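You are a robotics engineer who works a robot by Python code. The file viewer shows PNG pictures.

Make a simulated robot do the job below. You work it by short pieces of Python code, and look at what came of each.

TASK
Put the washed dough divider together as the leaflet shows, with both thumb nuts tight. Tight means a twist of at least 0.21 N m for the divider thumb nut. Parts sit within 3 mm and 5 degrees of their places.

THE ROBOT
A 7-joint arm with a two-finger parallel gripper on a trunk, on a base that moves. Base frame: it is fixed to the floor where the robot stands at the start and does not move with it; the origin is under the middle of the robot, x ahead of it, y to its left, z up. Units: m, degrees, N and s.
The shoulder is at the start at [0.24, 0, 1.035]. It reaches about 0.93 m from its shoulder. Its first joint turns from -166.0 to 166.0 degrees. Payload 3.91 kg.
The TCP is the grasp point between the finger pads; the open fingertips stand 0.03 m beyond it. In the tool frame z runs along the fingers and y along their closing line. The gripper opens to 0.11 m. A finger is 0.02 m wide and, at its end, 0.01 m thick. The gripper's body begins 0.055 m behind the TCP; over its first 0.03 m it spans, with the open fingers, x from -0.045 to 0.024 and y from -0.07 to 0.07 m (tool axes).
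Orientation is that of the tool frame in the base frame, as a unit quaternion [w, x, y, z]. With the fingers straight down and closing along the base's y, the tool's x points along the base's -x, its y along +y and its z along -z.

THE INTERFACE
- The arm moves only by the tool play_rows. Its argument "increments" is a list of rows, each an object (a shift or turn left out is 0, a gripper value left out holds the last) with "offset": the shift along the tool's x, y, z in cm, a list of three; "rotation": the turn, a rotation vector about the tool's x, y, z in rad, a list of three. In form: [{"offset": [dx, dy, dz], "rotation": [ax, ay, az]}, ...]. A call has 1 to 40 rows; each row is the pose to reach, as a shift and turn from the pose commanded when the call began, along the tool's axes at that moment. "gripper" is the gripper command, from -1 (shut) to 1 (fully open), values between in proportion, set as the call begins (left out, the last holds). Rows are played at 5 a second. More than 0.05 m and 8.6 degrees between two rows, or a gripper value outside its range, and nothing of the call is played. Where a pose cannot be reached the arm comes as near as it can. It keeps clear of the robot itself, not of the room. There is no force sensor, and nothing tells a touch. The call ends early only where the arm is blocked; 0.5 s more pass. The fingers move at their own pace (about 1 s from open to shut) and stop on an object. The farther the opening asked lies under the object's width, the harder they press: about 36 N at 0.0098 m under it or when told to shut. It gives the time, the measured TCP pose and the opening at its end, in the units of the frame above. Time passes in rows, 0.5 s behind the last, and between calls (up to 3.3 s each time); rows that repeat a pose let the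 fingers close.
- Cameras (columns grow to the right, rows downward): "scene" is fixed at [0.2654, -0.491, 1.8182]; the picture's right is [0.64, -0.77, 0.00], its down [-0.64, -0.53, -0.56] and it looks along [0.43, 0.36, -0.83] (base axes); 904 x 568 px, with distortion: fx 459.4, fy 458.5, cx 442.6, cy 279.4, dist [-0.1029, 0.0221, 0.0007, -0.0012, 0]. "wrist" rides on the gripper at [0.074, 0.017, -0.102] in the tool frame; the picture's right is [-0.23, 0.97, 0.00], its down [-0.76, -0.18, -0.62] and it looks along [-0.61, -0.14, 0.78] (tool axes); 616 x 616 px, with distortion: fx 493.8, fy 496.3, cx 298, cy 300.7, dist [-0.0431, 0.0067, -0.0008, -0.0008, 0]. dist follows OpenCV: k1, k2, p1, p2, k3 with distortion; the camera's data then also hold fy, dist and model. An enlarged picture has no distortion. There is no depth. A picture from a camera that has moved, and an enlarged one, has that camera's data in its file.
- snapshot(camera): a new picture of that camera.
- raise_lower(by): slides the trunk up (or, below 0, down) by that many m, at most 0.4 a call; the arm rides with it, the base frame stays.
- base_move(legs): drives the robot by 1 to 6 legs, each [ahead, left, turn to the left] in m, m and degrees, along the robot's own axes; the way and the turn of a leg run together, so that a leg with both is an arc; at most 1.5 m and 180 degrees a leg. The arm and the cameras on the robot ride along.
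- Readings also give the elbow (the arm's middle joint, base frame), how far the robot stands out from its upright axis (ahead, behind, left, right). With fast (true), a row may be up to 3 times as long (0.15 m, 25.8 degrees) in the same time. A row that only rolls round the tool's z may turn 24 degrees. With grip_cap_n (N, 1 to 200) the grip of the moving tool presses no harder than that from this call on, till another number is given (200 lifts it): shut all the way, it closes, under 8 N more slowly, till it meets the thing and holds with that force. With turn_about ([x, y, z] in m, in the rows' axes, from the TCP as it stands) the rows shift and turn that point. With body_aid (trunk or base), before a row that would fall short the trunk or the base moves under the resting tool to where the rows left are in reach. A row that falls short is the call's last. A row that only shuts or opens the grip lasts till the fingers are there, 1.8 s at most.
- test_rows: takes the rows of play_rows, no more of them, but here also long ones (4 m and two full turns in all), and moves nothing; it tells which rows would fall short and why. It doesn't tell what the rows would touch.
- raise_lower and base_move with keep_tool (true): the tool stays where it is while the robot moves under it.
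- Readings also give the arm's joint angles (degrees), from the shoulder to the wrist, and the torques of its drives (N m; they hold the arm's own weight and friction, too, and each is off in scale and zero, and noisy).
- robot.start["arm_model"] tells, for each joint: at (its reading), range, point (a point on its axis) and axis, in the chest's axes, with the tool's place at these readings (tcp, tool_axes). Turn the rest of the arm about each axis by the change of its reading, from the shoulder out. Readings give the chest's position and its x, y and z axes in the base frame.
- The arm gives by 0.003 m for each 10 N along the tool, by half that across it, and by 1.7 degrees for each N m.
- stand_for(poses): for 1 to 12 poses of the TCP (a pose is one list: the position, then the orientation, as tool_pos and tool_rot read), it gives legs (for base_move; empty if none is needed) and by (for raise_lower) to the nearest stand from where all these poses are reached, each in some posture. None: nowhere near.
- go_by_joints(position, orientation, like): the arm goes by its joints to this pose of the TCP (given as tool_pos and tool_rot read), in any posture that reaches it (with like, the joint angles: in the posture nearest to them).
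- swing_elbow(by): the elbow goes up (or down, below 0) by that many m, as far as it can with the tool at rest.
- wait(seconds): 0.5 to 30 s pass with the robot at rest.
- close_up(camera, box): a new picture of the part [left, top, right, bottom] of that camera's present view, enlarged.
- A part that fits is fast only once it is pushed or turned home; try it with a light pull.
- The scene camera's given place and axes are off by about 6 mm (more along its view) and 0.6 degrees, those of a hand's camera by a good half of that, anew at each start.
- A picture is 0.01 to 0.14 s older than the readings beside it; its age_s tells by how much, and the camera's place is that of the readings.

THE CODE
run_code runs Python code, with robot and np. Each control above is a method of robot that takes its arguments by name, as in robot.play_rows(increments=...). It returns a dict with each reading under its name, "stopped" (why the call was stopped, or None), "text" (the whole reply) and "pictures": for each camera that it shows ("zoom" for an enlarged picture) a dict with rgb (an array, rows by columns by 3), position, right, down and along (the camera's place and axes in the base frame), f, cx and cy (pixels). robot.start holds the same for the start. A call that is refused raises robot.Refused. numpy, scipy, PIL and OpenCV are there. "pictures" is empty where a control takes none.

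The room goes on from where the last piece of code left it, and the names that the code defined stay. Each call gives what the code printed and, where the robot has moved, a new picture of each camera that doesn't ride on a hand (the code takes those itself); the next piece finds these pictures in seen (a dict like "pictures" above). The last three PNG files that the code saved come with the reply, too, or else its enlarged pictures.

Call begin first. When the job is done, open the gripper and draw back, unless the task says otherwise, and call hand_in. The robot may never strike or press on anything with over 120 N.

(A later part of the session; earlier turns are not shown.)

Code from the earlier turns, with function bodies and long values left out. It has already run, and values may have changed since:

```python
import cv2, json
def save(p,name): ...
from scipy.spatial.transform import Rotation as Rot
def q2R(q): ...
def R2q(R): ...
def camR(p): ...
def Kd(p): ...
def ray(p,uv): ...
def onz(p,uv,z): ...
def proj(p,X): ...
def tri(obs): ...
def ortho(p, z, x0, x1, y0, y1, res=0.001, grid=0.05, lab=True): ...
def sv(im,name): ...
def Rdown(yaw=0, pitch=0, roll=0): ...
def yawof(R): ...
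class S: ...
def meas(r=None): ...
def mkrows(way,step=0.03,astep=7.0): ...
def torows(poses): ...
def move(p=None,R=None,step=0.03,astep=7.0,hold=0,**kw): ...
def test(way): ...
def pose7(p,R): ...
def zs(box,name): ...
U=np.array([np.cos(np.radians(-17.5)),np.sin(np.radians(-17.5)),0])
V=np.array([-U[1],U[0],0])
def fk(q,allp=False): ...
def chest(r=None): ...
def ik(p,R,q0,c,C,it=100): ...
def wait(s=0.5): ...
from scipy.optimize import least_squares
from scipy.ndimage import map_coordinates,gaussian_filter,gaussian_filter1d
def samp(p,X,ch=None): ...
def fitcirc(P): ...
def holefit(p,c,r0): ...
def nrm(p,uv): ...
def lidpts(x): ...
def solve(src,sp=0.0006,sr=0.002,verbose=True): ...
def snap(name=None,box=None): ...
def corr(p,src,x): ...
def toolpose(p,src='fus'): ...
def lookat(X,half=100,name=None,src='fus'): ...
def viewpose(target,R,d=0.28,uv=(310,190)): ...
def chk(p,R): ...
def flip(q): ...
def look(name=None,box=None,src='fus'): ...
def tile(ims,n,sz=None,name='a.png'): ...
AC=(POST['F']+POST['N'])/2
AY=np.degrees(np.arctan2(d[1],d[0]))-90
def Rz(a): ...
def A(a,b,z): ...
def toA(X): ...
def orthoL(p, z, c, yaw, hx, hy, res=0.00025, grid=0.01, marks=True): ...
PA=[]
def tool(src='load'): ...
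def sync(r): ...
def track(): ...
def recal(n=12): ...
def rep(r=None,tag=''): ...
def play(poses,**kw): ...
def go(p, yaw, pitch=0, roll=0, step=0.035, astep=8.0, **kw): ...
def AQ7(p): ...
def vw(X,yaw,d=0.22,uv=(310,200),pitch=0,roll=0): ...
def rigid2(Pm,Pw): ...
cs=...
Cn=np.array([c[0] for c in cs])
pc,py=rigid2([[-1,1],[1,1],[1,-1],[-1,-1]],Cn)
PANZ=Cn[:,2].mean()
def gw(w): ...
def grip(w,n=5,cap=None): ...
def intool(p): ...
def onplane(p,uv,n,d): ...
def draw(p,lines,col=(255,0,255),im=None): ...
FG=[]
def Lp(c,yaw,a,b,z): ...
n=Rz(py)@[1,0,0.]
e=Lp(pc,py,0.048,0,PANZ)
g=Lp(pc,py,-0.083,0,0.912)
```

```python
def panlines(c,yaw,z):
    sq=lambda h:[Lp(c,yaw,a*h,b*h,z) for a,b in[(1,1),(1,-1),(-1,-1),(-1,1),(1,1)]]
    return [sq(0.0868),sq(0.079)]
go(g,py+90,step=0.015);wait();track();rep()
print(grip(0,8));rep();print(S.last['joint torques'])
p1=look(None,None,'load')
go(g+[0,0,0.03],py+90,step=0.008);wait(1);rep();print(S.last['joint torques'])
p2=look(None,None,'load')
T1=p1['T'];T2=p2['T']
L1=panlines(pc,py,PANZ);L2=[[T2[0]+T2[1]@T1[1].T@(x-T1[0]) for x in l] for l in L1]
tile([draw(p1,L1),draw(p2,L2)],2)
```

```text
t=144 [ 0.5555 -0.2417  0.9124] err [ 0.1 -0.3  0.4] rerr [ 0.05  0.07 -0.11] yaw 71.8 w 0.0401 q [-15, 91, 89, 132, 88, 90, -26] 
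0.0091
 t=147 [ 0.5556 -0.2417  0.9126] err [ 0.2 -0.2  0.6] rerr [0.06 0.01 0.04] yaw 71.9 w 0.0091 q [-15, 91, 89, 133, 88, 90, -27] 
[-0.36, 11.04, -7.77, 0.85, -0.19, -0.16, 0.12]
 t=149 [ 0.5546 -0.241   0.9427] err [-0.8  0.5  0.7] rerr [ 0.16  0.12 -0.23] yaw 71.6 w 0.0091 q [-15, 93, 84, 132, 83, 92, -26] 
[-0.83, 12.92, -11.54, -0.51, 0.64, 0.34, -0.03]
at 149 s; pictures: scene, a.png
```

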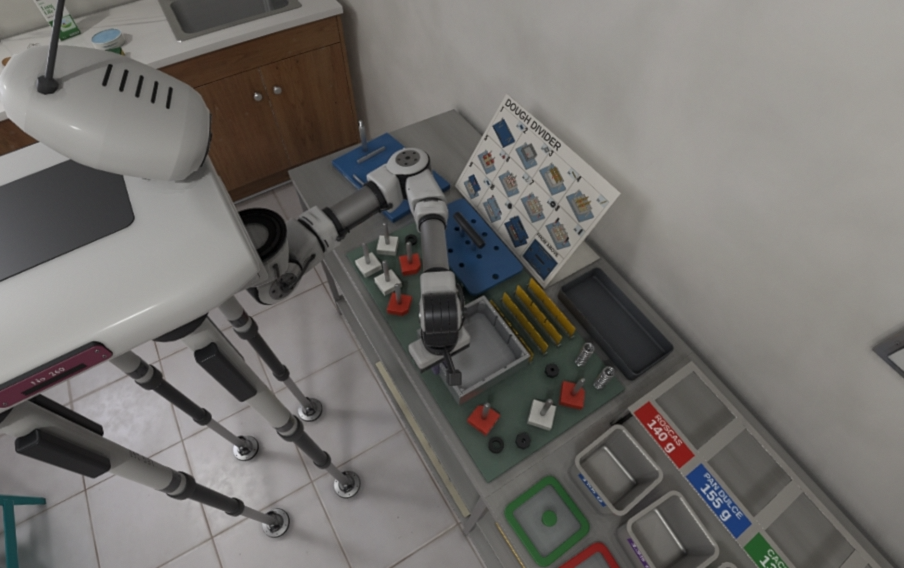

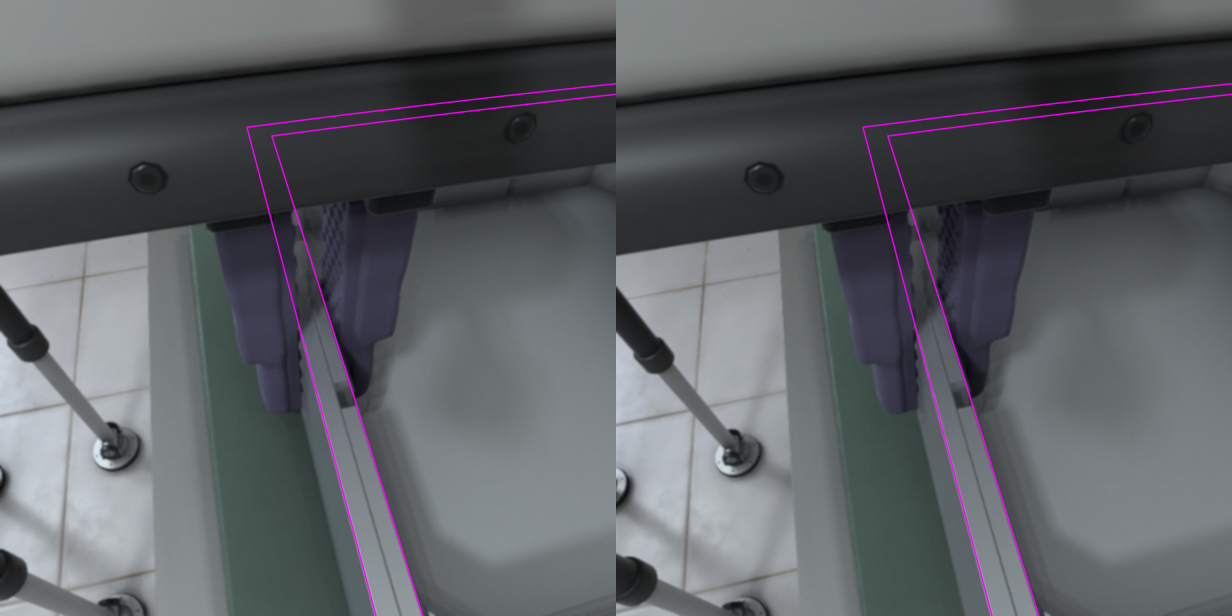

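```python
go([S.p[0],S.p[1],1.075],py+90,step=0.015)
go([0.68,-0.05,1.075],py+94,step=0.025)
gp=A(-0.083,0,0.9262)
go([gp[0],gp[1],1.075],AY+90,step=0.025);wait();rep()
p3=look(None,None,'load')
go(gp+[0,0,0.03],AY+90,step=0.012);wait();rep();print(toA(tool()[0]))
p4=look(None,None,'load')
tile([p3,p4],2)
z=robot.close_up(camera='scene',box=[320,110,470,230])['pictures']['zoom'];save(z,'b.png')
```

```text
t=158 [0.8541 0.294  1.0752] err [-0.4 -0.4  0.2] rerr [ 0.11 -0.06 -0.07] yaw 81.1 w 0.0091 q [-96, 104, 75, 103, 73, 101, 72] 
 t=161 [0.8549 0.2951 0.957 ] err [0.4 0.8 0.8] rerr [ 0.12 -0.1  -0.03] yaw 81.1 w 0.0091 q [-98, 95, 86, 108, 84, 92, 70] 
[-0.0827  0.0008  0.957 ]
at 161 s; pictures: scene, a.png, b.png
```

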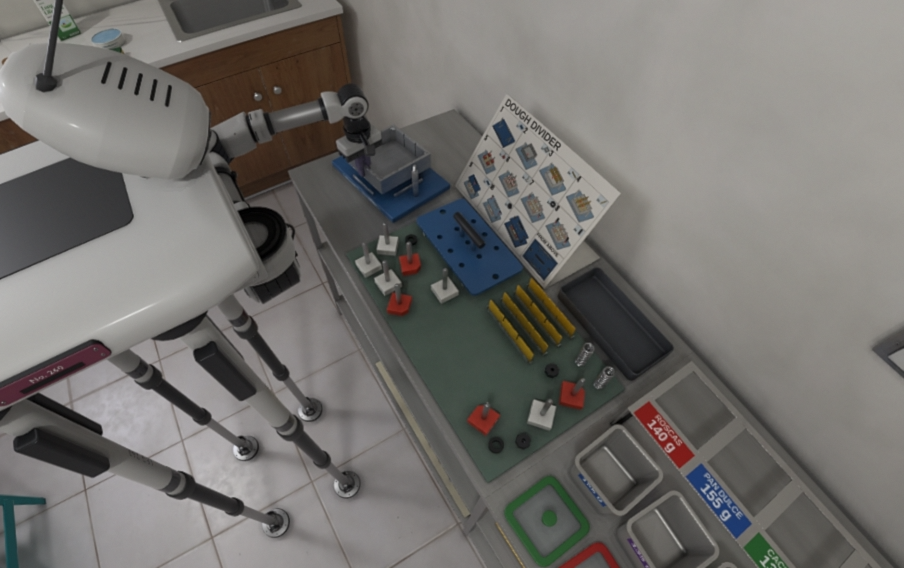

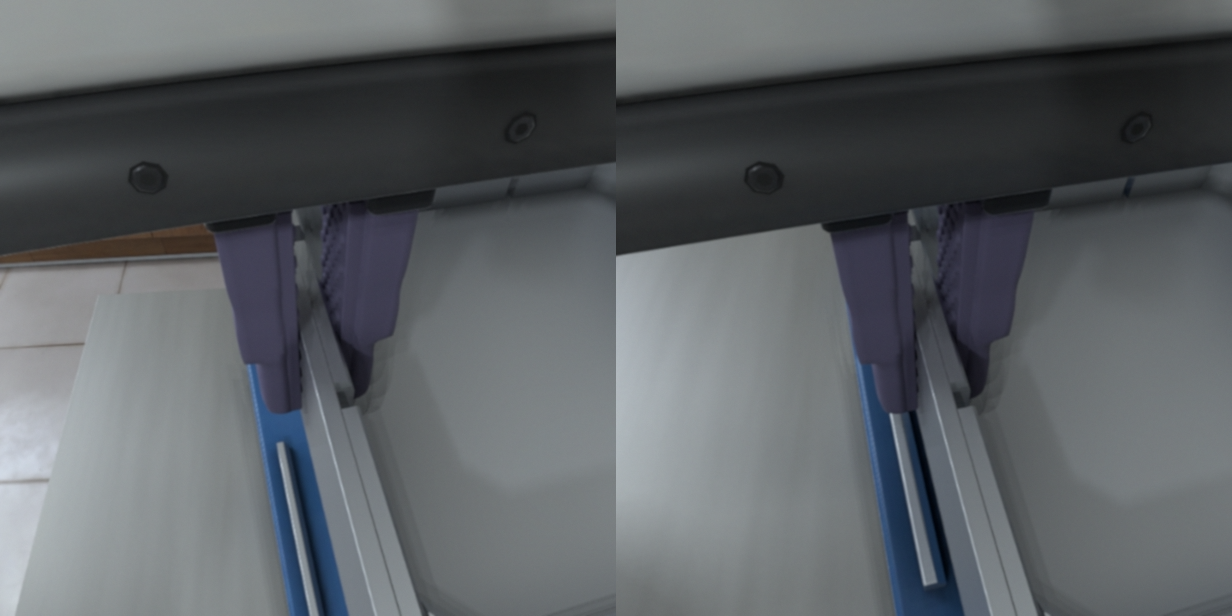

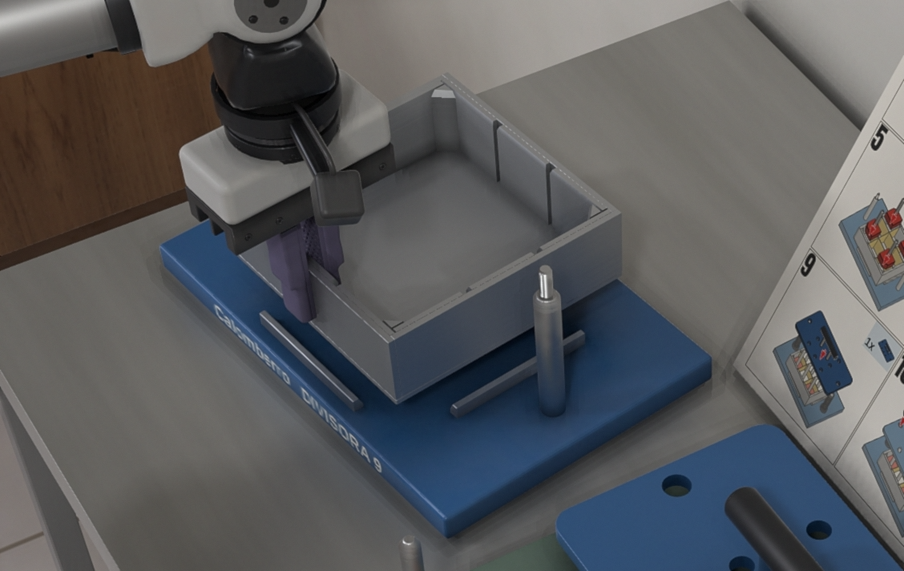

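```python
def jac(r=None):
    r=r or S.last;c,C=chest(r);p1,R1,pts,axs=fk(r['joint angles'],True)
    return np.r_[C@np.cross(axs,p1-pts).T,C@axs.T]
def tq(): return np.array(S.last['joint torques'])
def wrench(t0):
    # force of the surroundings on the tool, from the change of the drive torques
    W=np.array([1,1,1,1,3,3,5.]);J=jac().T*W[:,None];b=-(tq()-t0)*W
    return np.linalg.lstsq(np.r_[J,np.diag([0,0,0,0.01,0.01,0.01])],np.r_[b,np.zeros(6)],rcond=None)[0]
def descend(zs,t0=None,fmax=8,emax=0.0025,verbose=True):
    t0=tq() if t0 is None else t0
    for z in zs:
        move([S.p[0],S.p[1],z],step=0.004);w=wrench(t0);t,R=tool()
        if verbose: print('z %.4f'%z,'err',np.round((t-S.p)*1000,1),'rerr',np.round(np.degrees(Rot.from_matrix(R@S.R.T).as_rotvec()),2),'F',np.round(w[:3],1),'M',np.round(w[3:],2),'w',S.last['width'])
        if w[2]>fmax or t[2]-S.p[2]>emax: return True
    return False
go(gp+[0,0,0.02],AY+90,step=0.005);wait()
descend([0.942,0.939,0.936,0.934,0.932,0.930,0.928,0.926,0.924],fmax=10)
p5=look('a.png',None,'load')
z=robot.close_up(camera='scene',box=[320,110,470,230])['pictures']['zoom'];save(z,'b.png')
```

```text
z 0.9420 err [0.6 0.1 0.7] rerr [ 0.06 -0.11 -0.05] F [0.3 0.3 1. ] M [-0.1   0.21  0.05] w 0.0091
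z 0.9390 err [0.2 0.2 1.2] rerr [ 0.08 -0.1  -0.04] F [-1.6  0.1 -1.4] M [ 0.02 -0.23  0.02] w 0.0091
z 0.9360 err [ 0.3 -0.3  1.4] rerr [ 0.01 -0.03 -0.03] F [1.6 0.6 0.5] M [-0.06  0.43  0.09] w 0.0091
z 0.9340 err [-0.4 -0.5  1.3] rerr [ 0.07 -0.1  -0.07] F [0.  0.4 0.6] M [-0.06  0.09  0.05] w 0.0091
z 0.9320 err [ 0.4 -0.7  1.3] rerr [ 0.04 -0.08 -0.06] F [1.4 0.5 1.5] M [-0.16  0.51  0.02] w 0.0091
z 0.9300 err [ 0.8 -0.4  1.1] rerr [ 0.02 -0.15  0.07] F [-0.5  1.4 -0.3] M [-0.19 -0.01  0.03] w 0.0091
z 0.9280 err [1.  0.4 1.6] rerr [ 0.1  -0.18 -0.05] F [0.6 1.6 0.7] M [-0.38  0.2  -0.03] w 0.0091
z 0.9260 err [0.5 0.2 1.1] rerr [ 0.03 -0.43 -0.1 ] F [0.3 0.9 1.9] M [-0.18 -0.13 -0.03] w 0.0091
z 0.9240 err [0.4 0.2 2.9] rerr [ 0.02 -0.3  -0.04] F [2.9 0.4 7.1] M [-0.09  0.2   0.11] w 0.0091
at 168 s; pictures: scene, a.png, b.png
```

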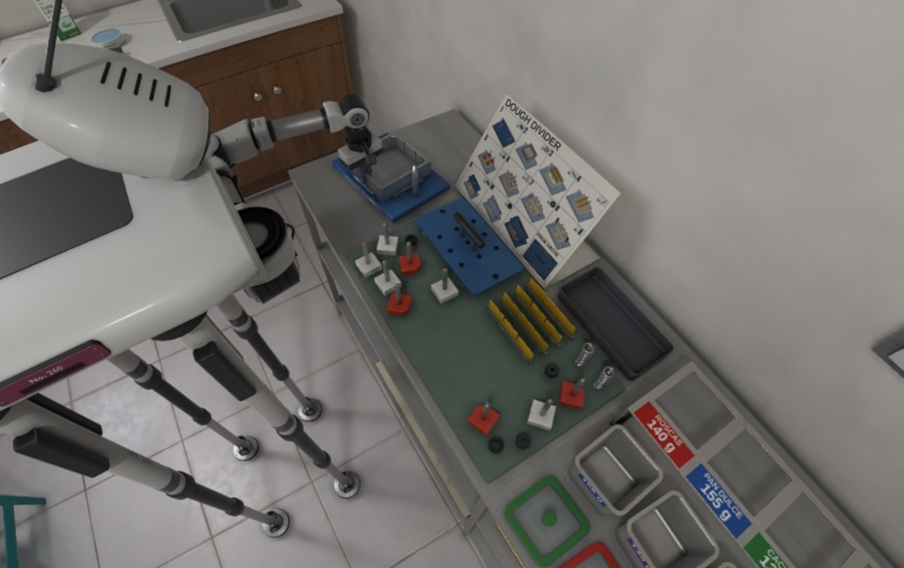

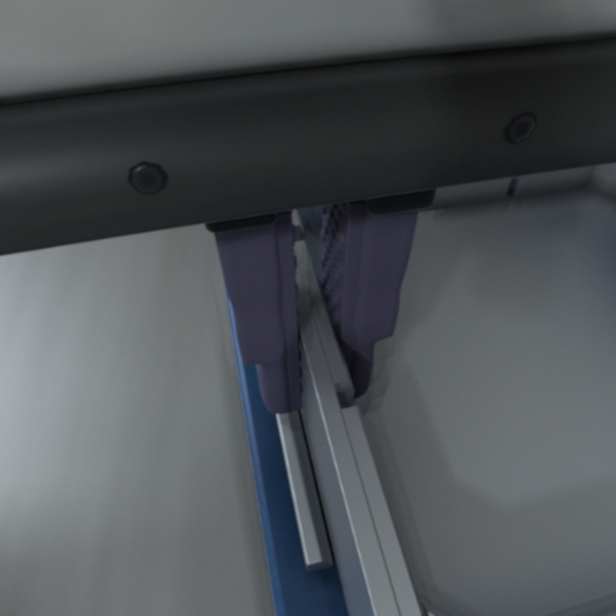

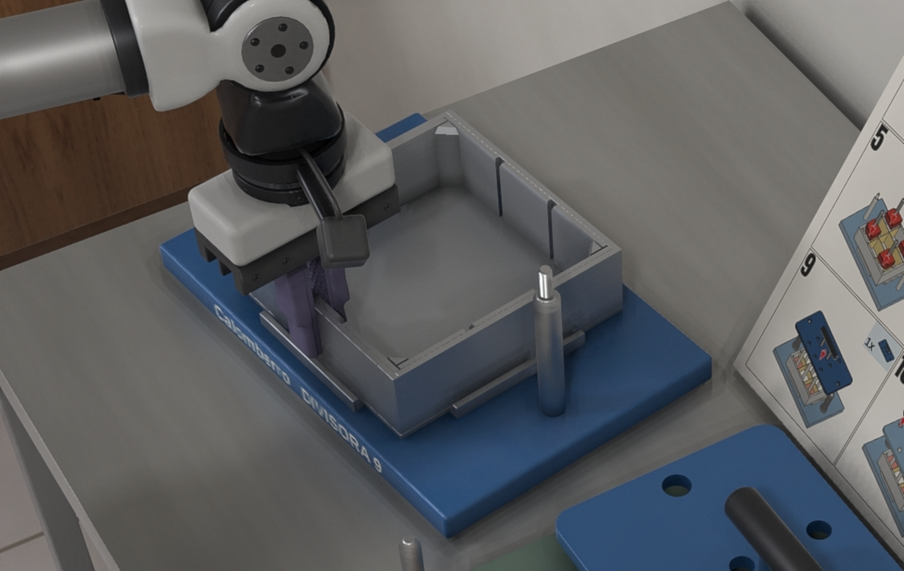

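```python
move(S.p+[0,0,0.0015]);grip(0.035,6);go(S.p+[0,0,0.12],AY+90,step=0.02)
PB=[]
for y in (90,180,270):
    vw(A(0,0,0.92),AY+y,0.33,(310,190));rep();PB.append(look(None,[110,0,510,400]))
recal()
grip(0.11,6)
sv(np.hstack([orthoL(z,0.931,AC,AY,0.1,0.1,0.00033,0.02) for z in PB]),'a.png')
```

```text
t=174 [0.9188 0.2186 1.1175] err [ 0.8 -1.2  1.9] rerr [ 0.25  0.09 -0.1 ] yaw 81.0 w 0.0349 q [-81, 109, 76, 92, 71, 103, 67] 
 t=177 [0.9996 0.2625 1.1167] err [ 1.3 -0.6  1.2] rerr [0.12 0.03 0.07] yaw 171.2 w 0.0349 q [-70, 114, 90, 68, 68, 99, -8] 
 t=181 [0.9562 0.3423 1.1169] err [ 1.3 -1.1  1.4] rerr [ 0.04  0.04 -0.06] yaw -98.9 w 0.0349 q [-81, 115, 90, 71, 66, 98, -90] 
recal n 9 [ 0.58 -0.5   0.84] [ 0.05  0.02 -0.02]
at 183 s; pictures: scene, a.png
```

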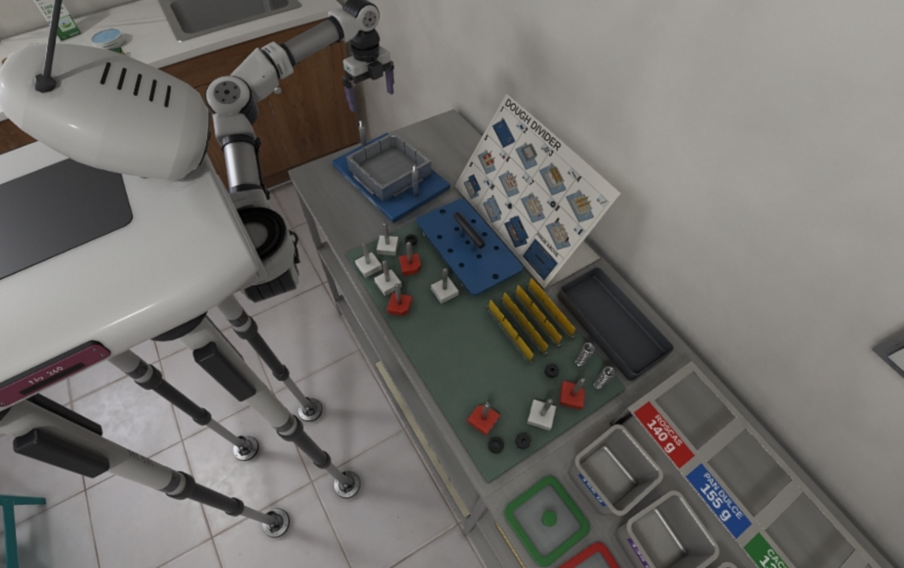

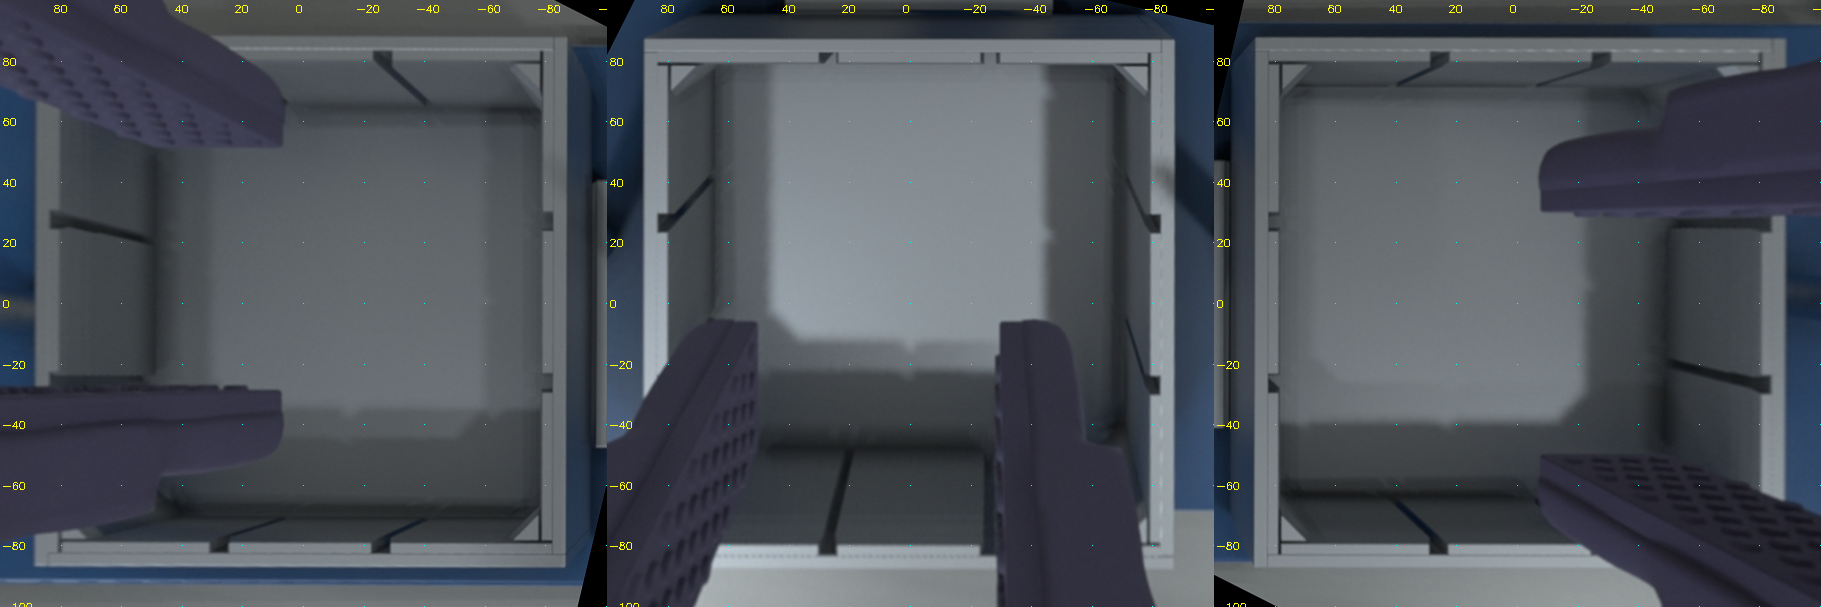

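```python
def edgepts(p,segs,rng=6,n=14,ch=None,pol=0,thr=2.0,trim=0.06):
    im=p['rgb'].astype(float);g=im.mean(2) if ch is None else im@np.array(ch,float)
    out=[];ss=np.arange(-rng,rng+0.01,0.25)
    for k,s in enumerate(segs):
        a,b=np.array(s[0]),np.array(s[1]);sp=s[2] if len(s)>2 else pol
        for t in np.linspace(trim,1-trim,n):
            X=a+(b-a)*t
            if (X-p['position'])@p['along']<0.02: continue
            u,u2=proj(p,np.array([X,X+(b-a)*1e-3]));d=u2-u;d/=np.linalg.norm(d);nn=np.array([-d[1],d[0]])
            P=u+ss[:,None,None]*nn+np.arange(-2,3)[None,:,None]*d
            v=map_coordinates(g,[P[...,1],P[...,0]],order=1,cval=np.nan).mean(1)
            if np.isnan(v).any(): continue
            dv=gaussian_filter1d(v,3,order=1,mode='nearest')*4;sc=np.abs(dv) if sp==0 else dv*sp
            j=sc.argmax()
            if sc[j]<thr or j in(0,len(ss)-1): continue
            out.append((k,t,u+ss[j]*nn,nn))
    return out
def edgefit(views,model,x0,rngs=(8,4,2.5),prior=None,**kw):
    x=np.array(x0,float)
    for rng in rngs:
        E=[edgepts(p,model(x,p),rng,**kw) for p in views]
        def res(x):
            o=[]
            for p,e in zip(views,E):
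                if not e: continue
                sg=model(x,p);X=np.array([np.array(sg[k][0])*(1-t)+np.array(sg[k][1])*t for k,t,_,_ in e])
                o.append(((proj(p,X)-np.array([a[2] for a in e]))*np.array([a[3] for a in e])).sum(1))
            if prior is not None: o.append(prior(x))
            return np.concatenate(o)
        s=least_squares(res,x,loss='soft_l1' if rng>3 else 'cauchy',f_scale=1.0,x_scale='jac');x=s.x
    return x,(len(s.fun),float(np.median(np.abs(s.fun)).round(2)))
def panmodel(x,p=None):
    c=[Lp(x[:2],x[3],a*x[4],b*x[4],x[2]) for a,b in[(1,1),(1,-1),(-1,-1),(-1,1),(1,1)]]
    return [(c[i],c[i+1]) for i in range(4)]
PB.append(look(None,[110,0,510,400]))
vw(A(0,0,0.92),AY+180,0.33,(310,190));PB.append(look(None,[110,0,510,400]))
vw(A(0,0,0.92),AY+90,0.33,(310,190));PB.append(look(None,[110,0,510,400]))
print('old',edgefit(PA,panmodel,[*pc,PANZ,py,0.0868]))
xp,e=edgefit(PB[3:],panmodel,[AC[0],AC[1],0.932,AY,0.0868]);print(xp,e,toA(xp[:3])*1000,xp[3]-AY)
xp2,e=edgefit(PB[:3],panmodel,[AC[0],AC[1],0.932,AY,0.0868]);print(xp2,e,toA(xp2[:3])*1000,xp2[3]-AY)
Kc=np.array([0.805,-0.315,0.89])
go([0.8,-0.1,1.13],70)
KV=[]
for y,d in ((70,0.3),(-18,0.3),(-60,0.3)):
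    vw(Kc,y,d,(310,190));rep();KV.append(look(None,[110,0,510,400]))
tile(KV,3)
```

```text
old (array([  0.6342,  -0.2673,   0.9178, -18.0591,   0.0872]), (168, 0.23))
[ 0.9372  0.2817  0.9336 -8.9641  0.0868] (168, 0.25) [  0.6707   0.2415 933.6291] -0.10013255391009857
[ 0.9369  0.2816  0.9325 -8.9724  0.087 ] (146, 0.26) [  0.4566   0.0644 932.5287] -0.10842954525017845
 t=194 [ 0.7817 -0.3607  1.0565] err [ 0.2  0.  -2. ] rerr [0.15 0.15 0.07] yaw 70.1 w 0.11 q [-8, 109, 89, 81, 71, 94, 19] 
 t=197 [ 0.7584 -0.2942  1.0575] err [-0.1 -1.1 -1. ] rerr [ 0.14  0.23 -0.07] yaw -18.1 w 0.11 q [-18, 103, 79, 97, 75, 99, 100] 
 t=199 [ 0.7859 -0.2682  1.0581] err [ 0.9 -0.5 -0.4] rerr [ 0.11  0.14 -0.12] yaw -60.1 w 0.11 q [-22, 102, 78, 97, 76, 100, 146]
at 199 s; pictures: scene, a.png
```

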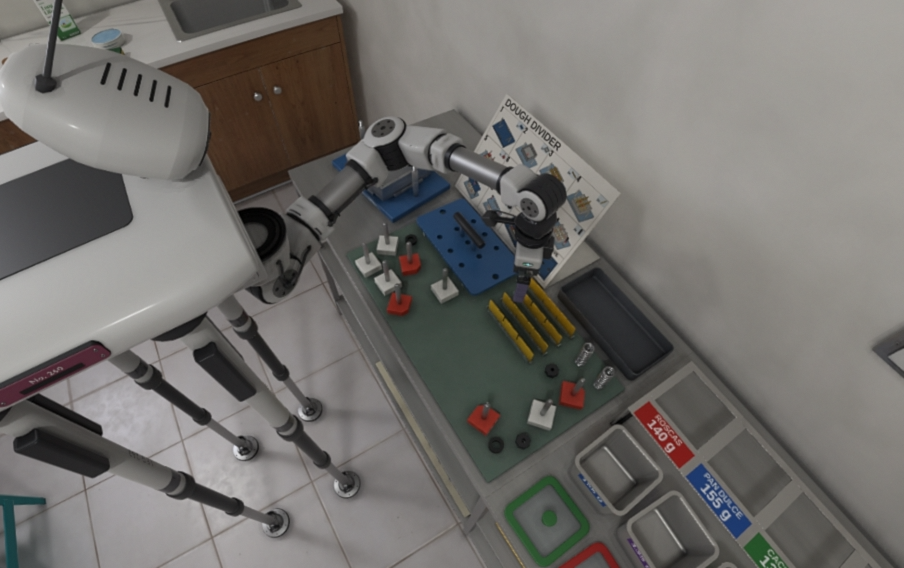

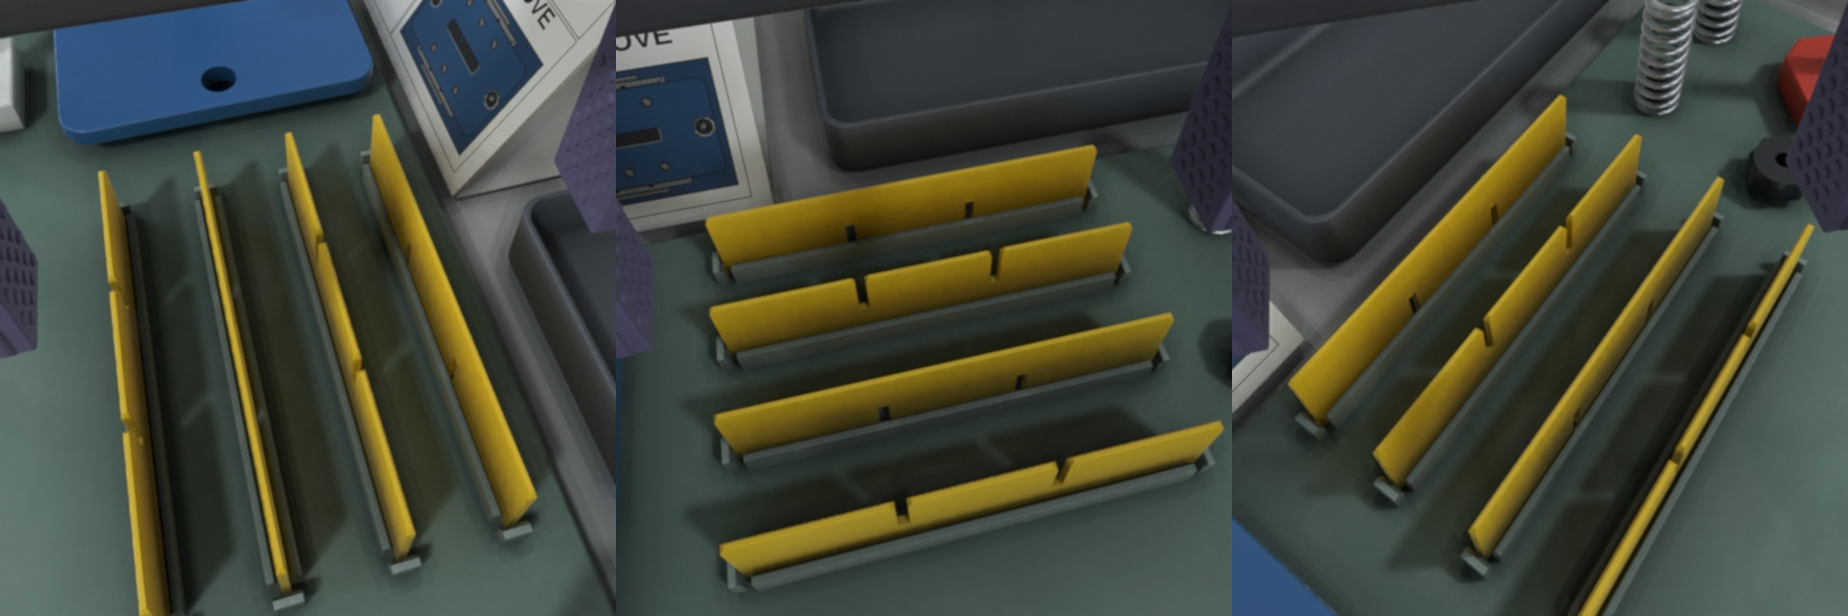

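```python
ends=[[[(KV[0],(103,172)),(KV[1],(721-616,547))],[(KV[1],(1221-616,423)),(KV[2],(1810-1232,227))]],
[[(KV[0],(197,153)),(KV[1],(716-616,417)),(KV[2],(1471-1232,534))],[(KV[0],(281,574)),(KV[1],(1172-616,315)),(KV[2],(1720-1232,179))]],
[[(KV[0],(289,134)),(KV[1],(711-616,311)),(KV[2],(1376-1232,456))],[(KV[0],(410,540)),(KV[1],(1130-616,225)),(KV[2],(1638-1232,136))]],
[[(KV[0],(377,116)),(KV[1],(707-616,219)),(KV[2],(1291-1232,384))],[(KV[0],(533,498)),(KV[1],(1095-616,147)),(KV[2],(1563-1232,97))]]]
BL=[]
for e in ends:
    a,ea=tri(e[0]);b,eb=tri(e[1]);d=a-b;c=(a+b)/2;y=np.degrees(np.arctan2(d[1],d[0]));BL.append([*c,y]);print(c,'len %.4f yaw %.2f'%(np.linalg.norm(d),y),a[2],b[2],np.abs(np.r_[ea,eb]).max(),'u %.3f v %.3f'%(c@U,c@V))
def faceview(p,c,yaw,hw,z0,z1,res=0.0002,off=0,grid=0.01):
    # rectified vertical plane through c along heading yaw (heading points left in the picture)
    d=Rz(yaw)@[1,0,0.];n=Rz(yaw)@[0,1,0.]
    s=np.arange(hw,-hw,-res);z=np.arange(z1,z0,-res)
    X=np.array([c[0],c[1],0])+n*off+s[None,:,None]*d+z[:,None,None]*np.array([0,0,1.])
    uv=proj(p,X.reshape(-1,3)).reshape(len(z),len(s),2).astype(np.float32)
    im=np.ascontiguousarray(cv2.remap(p['rgb'],uv[...,0],uv[...,1],cv2.INTER_CUBIC))
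    for gz in np.arange(np.ceil(z0/grid)*grid,z1,grid):
        r_=int(round((z1-gz)/res));cv2.putText(im,'%d'%round(gz*1000),(2,r_+4),cv2.FONT_HERSHEY_SIMPLEX,0.35,(255,255,255),1)
        for gs in np.arange(np.ceil(-hw/grid)*grid,hw,grid):
            c_=int(round((hw-gs)/res))
            if r_<im.shape[0] and c_<im.shape[1]: im[r_,c_]=(0,255,255)
    for gs in np.arange(np.ceil(-hw/grid)*grid,hw,grid):
        cv2.putText(im,'%d'%round(gs*1000),(int(round((hw-gs)/res))-8,10),cv2.FONT_HERSHEY_SIMPLEX,0.35,(255,255,255),1)
    return im
vw(np.array(BL[0][:3])+[0.02,0,-0.01],-18,0.26,(310,190),pitch=15);KV.append(look(None,[110,0,510,400]));rep()
sv(np.vstack([faceview(KV[3],b,b[3],0.095,0.86,0.92,0.00015,off=0.0015) for b in BL[:2]]),'a.png')
```

```text
[ 0.7373 -0.2982  0.9093] len 0.1634 yaw 71.50 0.9100002919685459 0.9086077339998252 2.9 u 0.793 v -0.063
[ 0.7751 -0.3104  0.9092] len 0.1639 yaw 71.65 0.9092220228899675 0.9092173203058367 2.4 u 0.833 v -0.063
[ 0.8131 -0.3234  0.9086] len 0.1646 yaw 71.74 0.9090362206612401 0.9081495775909744 2.0 u 0.873 v -0.064
[ 0.8511 -0.3358  0.9098] len 0.1633 yaw 71.67 0.9100094724300265 0.9095489481679127 1.7 u 0.913 v -0.064
 t=202 [ 0.6942 -0.2748  1.0166] err [-0.4 -0.5 -1.9] rerr [-0.02  0.02 -0.27] yaw -18.3 w 0.11 q [-22, 107, 82, 120, 86, 90, 82]
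at 202 s; pictures: scene, a.png
```

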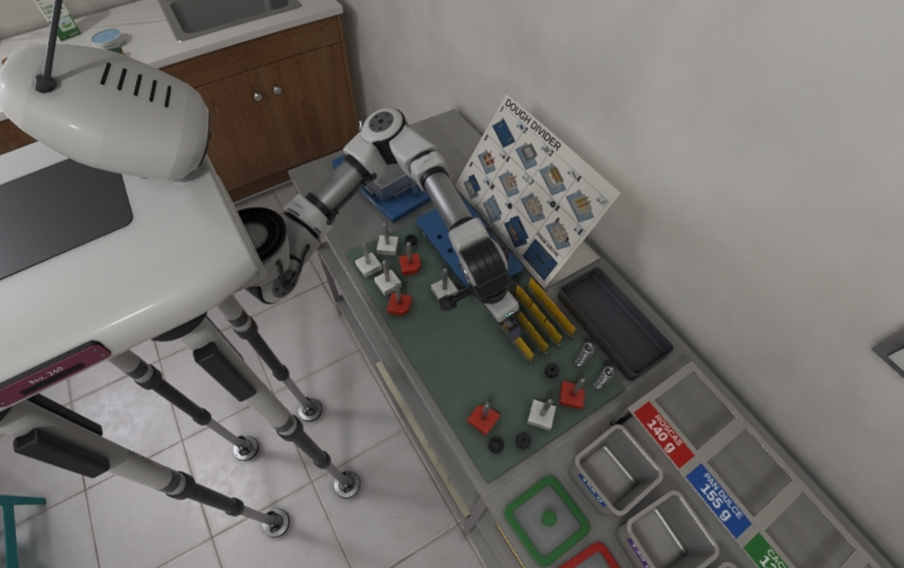

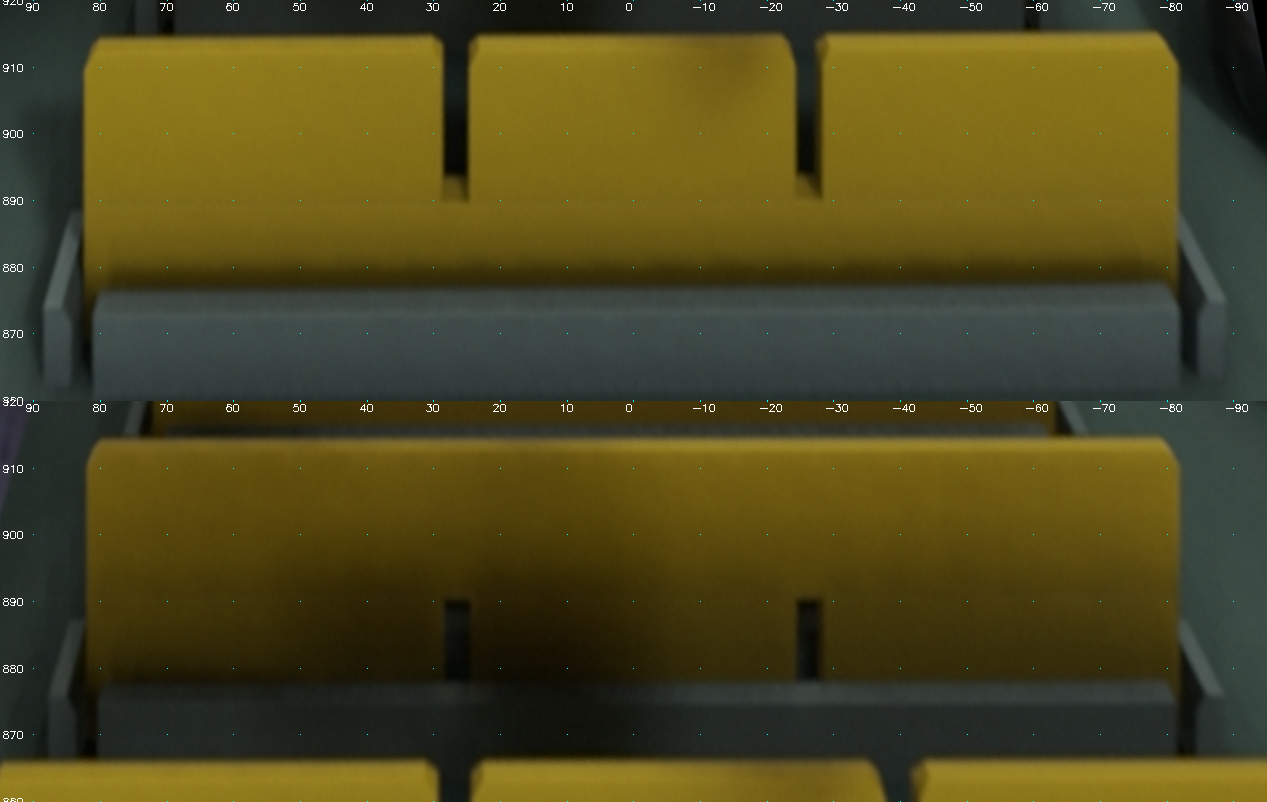

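```python
recal()
BY=71.66
def settle(p,yaw,n=2,tol=0.0004,pitch=0,roll=0):
    go(p,yaw,pitch,roll);wait();track()
def bladelines(c,yaw,top,up=True):
    o=lambda s,z:Lp(c,yaw,s,0,z)
    L=[[o(-.082,top),o(.082,top),o(.082,top-.044),o(-.082,top-.044),o(-.082,top)]]
    for s in(-.0265,.0265):
        z0=top if up else top-.044
        L.append([o(s-.002,z0),o(s-.002,top-.022),o(s+.002,top-.022),o(s+.002,z0)])
    return L
def pickblade(i):
    b=BL[i];g=np.array([b[0],b[1],0.917])
    go([S.p[0],S.p[1],max(S.p[2],1.03)],yawU());go(g+[0,0,0.11],BY);grip(0.024,6);
    go(g+[0,0,0.04],BY);wait();track();rep();recal()
    go(g,BY,step=0.01);wait();rep();pa=look(None,[150,100,510,460])
    print(grip(0,7));rep();pb=look(None,[150,100,510,460],'load')
    t0=tq();move(g+[0,0,0.02],step=0.005);print('F',wrench(t0)[:3]);move(g+[0,0,0.10],step=0.015);wait();rep();pc_=look(None,[150,100,510,460],'load')
    L=bladelines(b,BY,0.912,i%2==0);T1=pb['T'];T2=pc_['T']
    L2=[[T2[0]+T2[1]@T1[1].T@(x-T1[0]) for x in l] for l in L]
    tile([draw(pa,L),draw(pb,L),draw(pc_,L2)],3)
    return T1
def yawU():
    y0=yawof(S.R);est=AQ7(S.p)-S.last['joint angles'][6];return y0+360*np.round((est-y0)/360)
Tg=pickblade(0)
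```

```text
recal n 12 [ 0.05 -0.25 -0.4 ] [ 0.05  0.01 -0.02]
 t=210 [ 0.7376 -0.2979  0.9574] err [0.4 0.2 0.4] rerr [ 0.02  0.19 -0.01] yaw 71.6 w 0.0243 q [-18, 104, 93, 104, 77, 84, 7] 
recal n 12 [-0.07  0.03 -0.02] [ 0.02  0.03 -0.02]
 t=211 [ 0.7368 -0.2979  0.9166] err [-0.5  0.2 -0.4] rerr [ 0.04  0.17 -0.04] yaw 71.6 w 0.0243 q [-18, 101, 97, 105, 80, 81, 6] 
0.0023
 t=213 [ 0.7368 -0.2979  0.9166] err [-0.4  0.2 -0.4] rerr [ 0.04  0.17 -0.04] yaw 71.6 w 0.0023 q [-18, 101, 97, 105, 80, 81, 6] 
F [-1.4924  1.0694 -0.6562]
 t=217 [ 0.7371 -0.2982  1.0168] err [-0.2 -0.  -0.2] rerr [0.04 0.22 0.01] yaw 71.7 w 0.0023 q [-19, 108, 88, 102, 72, 88, 8]
at 217 s; pictures: scene, a.png
```

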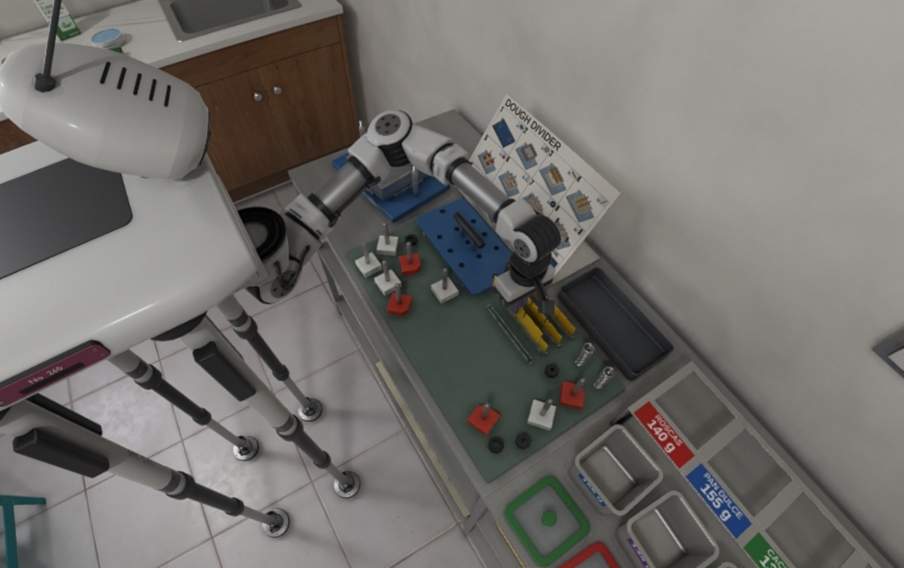

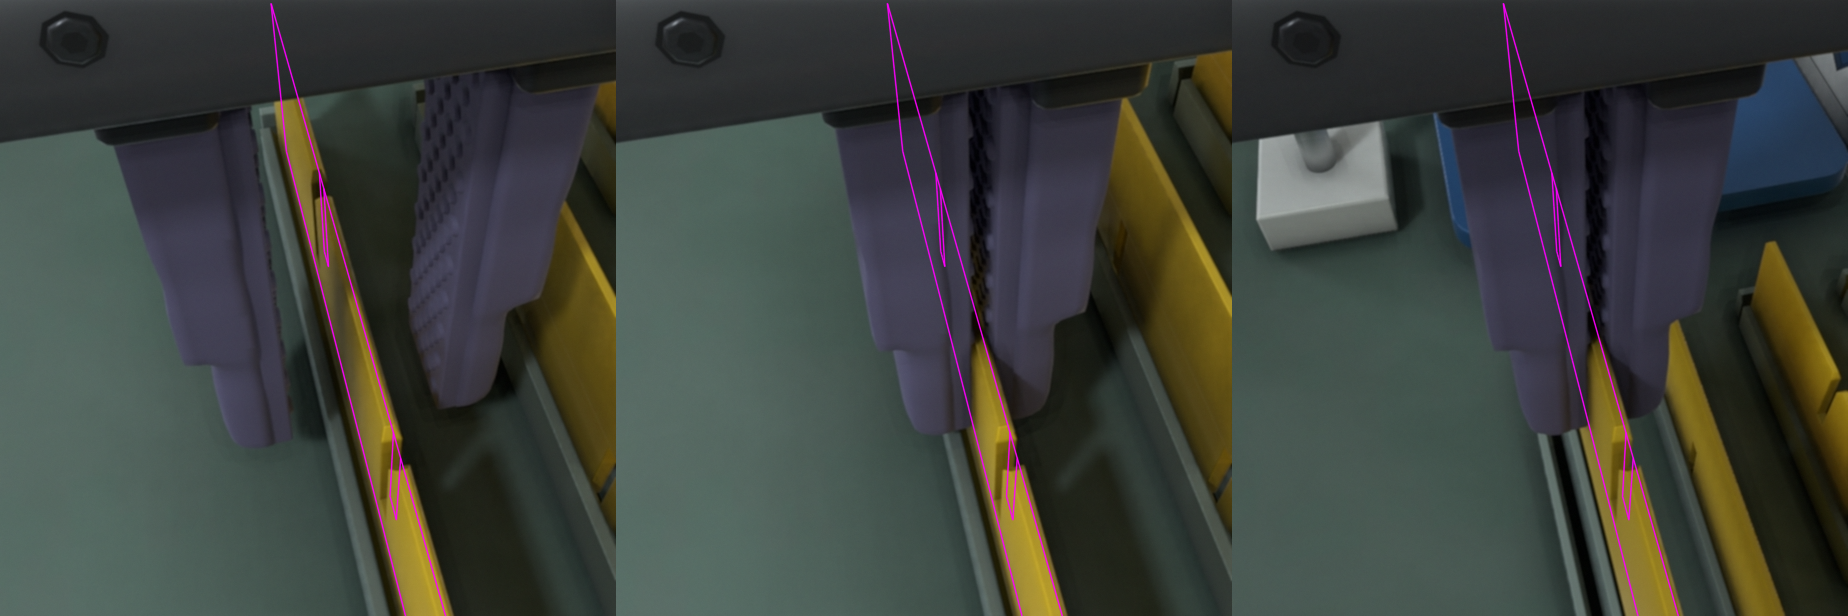

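```python
PANC=np.array([0.9370,0.2816]);PANY=-8.97;RIM=0.933
def Pn(a,b,z): return Lp(PANC,PANY,a,b,z)
def servo(p,yaw,pitch=0,roll=0,n=3,tol=0.0004,step=0.02):
    p=np.array(p,float);go(p,yaw,pitch,roll,step=step);wait()
    for i in range(n):
        t,R=tool();e=p-t;e[2]=0;er=Rot.from_matrix(Rdown(yaw,pitch,roll)@R.T).as_rotvec()
        if np.linalg.norm(e)<tol and np.degrees(np.linalg.norm(er))<0.2: break
        move(S.p+0.7*e,Rot.from_rotvec(0.7*er).as_matrix()@S.R);wait()
    t,R=tool();print('servo',i,'err',np.round((t-p)*1000,1),np.round(np.degrees(Rot.from_matrix(R@Rdown(yaw,pitch,roll).T).as_rotvec()),2))
def slotlines():
    L=panlines(PANC,PANY,RIM)
    for s in(-.0265,.0265):
        for e in(-1,1):
            L.append([Pn(s-.003,e*.079,RIM),Pn(s-.003,e*.083,RIM),Pn(s+.003,e*.083,RIM),Pn(s+.003,e*.079,RIM)])
            L.append([Pn(e*.079,s-.003,RIM),Pn(e*.083,s-.003,RIM),Pn(e*.083,s+.003,RIM),Pn(e*.079,s+.003,RIM)])
    return L
def carry(p,yaw,z=1.08):
    go([S.p[0],S.p[1],max(z,S.p[2])],yawU(),step=0.025)
    go([p[0],p[1],max(z,p[2])],yaw)
def scene(box,name='b.png'):
    z=robot.close_up(camera='scene',box=list(box))['pictures']['zoom'];save(z,name);return z
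tgt=Pn(0.0265,0,0.986)
carry(tgt,PANY+90);servo(tgt,PANY+90);rep()
p=look(None,None,'load');sv(draw(p,slotlines()),'a.png');scene([345,125,445,205]);
```

```text
servo 2 err [0.2 0.3 0.6] [ 0.15  0.2  -0.09]
 t=226 [0.9634 0.2778 0.9866] err [0.8 0.3 0.6] rerr [-0.05  0.12 -0.21] yaw 80.9 w 0.0023 q [-80, 97, 85, 86, 84, 96, 75]
at 226 s; pictures: scene, a.png, b.png
```

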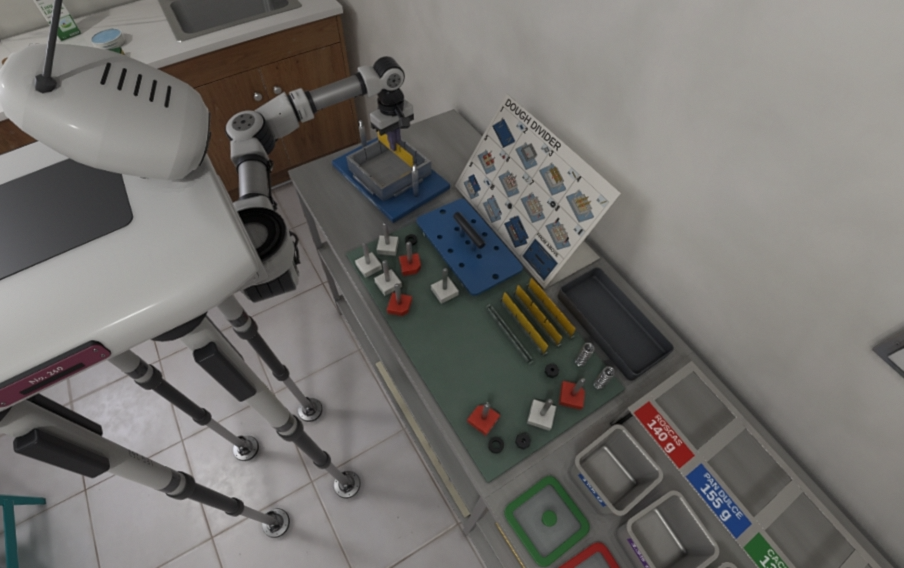

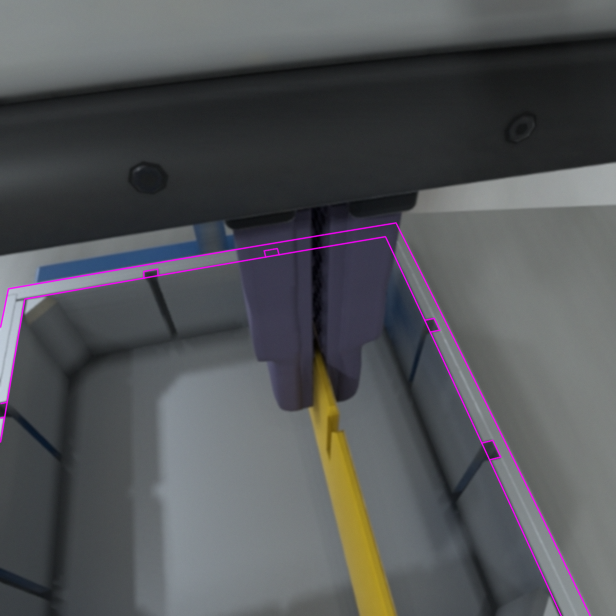

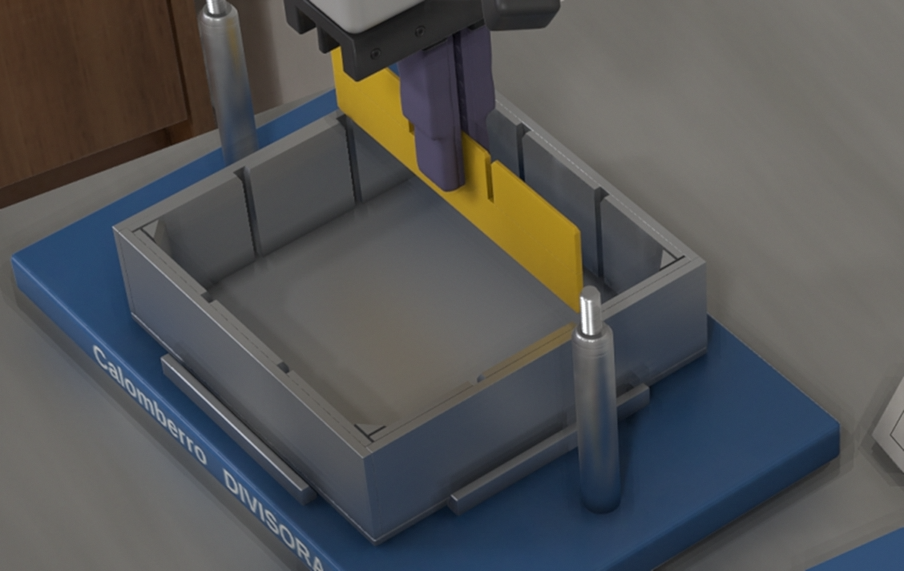

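```python
hit=descend([0.983,0.981,0.979,0.976,0.972,0.965,0.955,0.945,0.940,0.938,0.936,0.934,0.932],fmax=6,emax=0.0026)
print(hit);p=look(None,None,'load');sv(draw(p,slotlines()),'a.png');scene([345,125,445,205]);
```

```text
z 0.9830 err [ 0.5 -0.2  1.1] rerr [-0.08  0.15 -0.24] F [0.  0.3 0.5] M [-0.06  0.09 -0.09] w 0.0023
z 0.9810 err [ 1.2 -0.3  0.9] rerr [-0.07  0.15 -0.23] F [ 0.9 -0.1  0.7] M [-0.    0.26 -0.04] w 0.0023
z 0.9790 err [ 0.9 -0.5  1.4] rerr [-0.08  0.11 -0.27] F [ 0.5 -0.1  0.5] M [ 0.    0.2  -0.02] w 0.0023
z 0.9760 err [0.2 0.7 0.5] rerr [-0.06  0.12 -0.15] F [ 0.  -0.3  0.8] M [-0.03 -0.06  0.07] w 0.0023
z 0.9720 err [0.7 0.7 1.3] rerr [-0.05  0.12 -0.22] F [2.7 0.2 0.6] M [-0.07  0.52  0.09] w 0.0023
z 0.9650 err [0.5 0.2 0.4] rerr [-0.08  0.12 -0.14] F [-2.4  0.2  0.2] M [-0.07 -0.75  0.09] w 0.0023
z 0.9550 err [1.3 0.3 0.4] rerr [-0.07  0.08 -0.18] F [2.9 1.3 0. ] M [-0.27  0.6  -0.08] w 0.0023
z 0.9450 err [ 0.7 -0.2  0.2] rerr [-0.05  0.16 -0.23] F [3.1 0.2 0.4] M [-0.09  0.73 -0.02] w 0.0023
z 0.9400 err [ 0.6  0.1 -0. ] rerr [-0.11  0.14 -0.22] F [3.3 1.1 0.2] M [-0.2   0.65  0.03] w 0.0023
z 0.9380 err [0.3 0.2 1.2] rerr [-0.1   0.14 -0.22] F [1.1 1.  1. ] M [-0.21  0.32 -0.01] w 0.0023
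z 0.9360 err [0.7 0.1 0.7] rerr [-0.1   0.15 -0.34] F [0.8 0.4 0.4] M [0.01 0.08 0.  ] w 0.0023
z 0.9340 err [0.7 0.2 2.3] rerr [-0.19 -0.06 -0.21] F [3.5 0.1 4.9] M [-0.18  0.59 -0.02] w 0.0023
z 0.9320 err [ 1.1 -0.   4.4] rerr [-0.19 -0.06 -0.21] F [0.1 0.4 8.5] M [-0.16  0.15 -0.01] w 0.0023
True
at 234 s; pictures: scene, a.png, b.png
```

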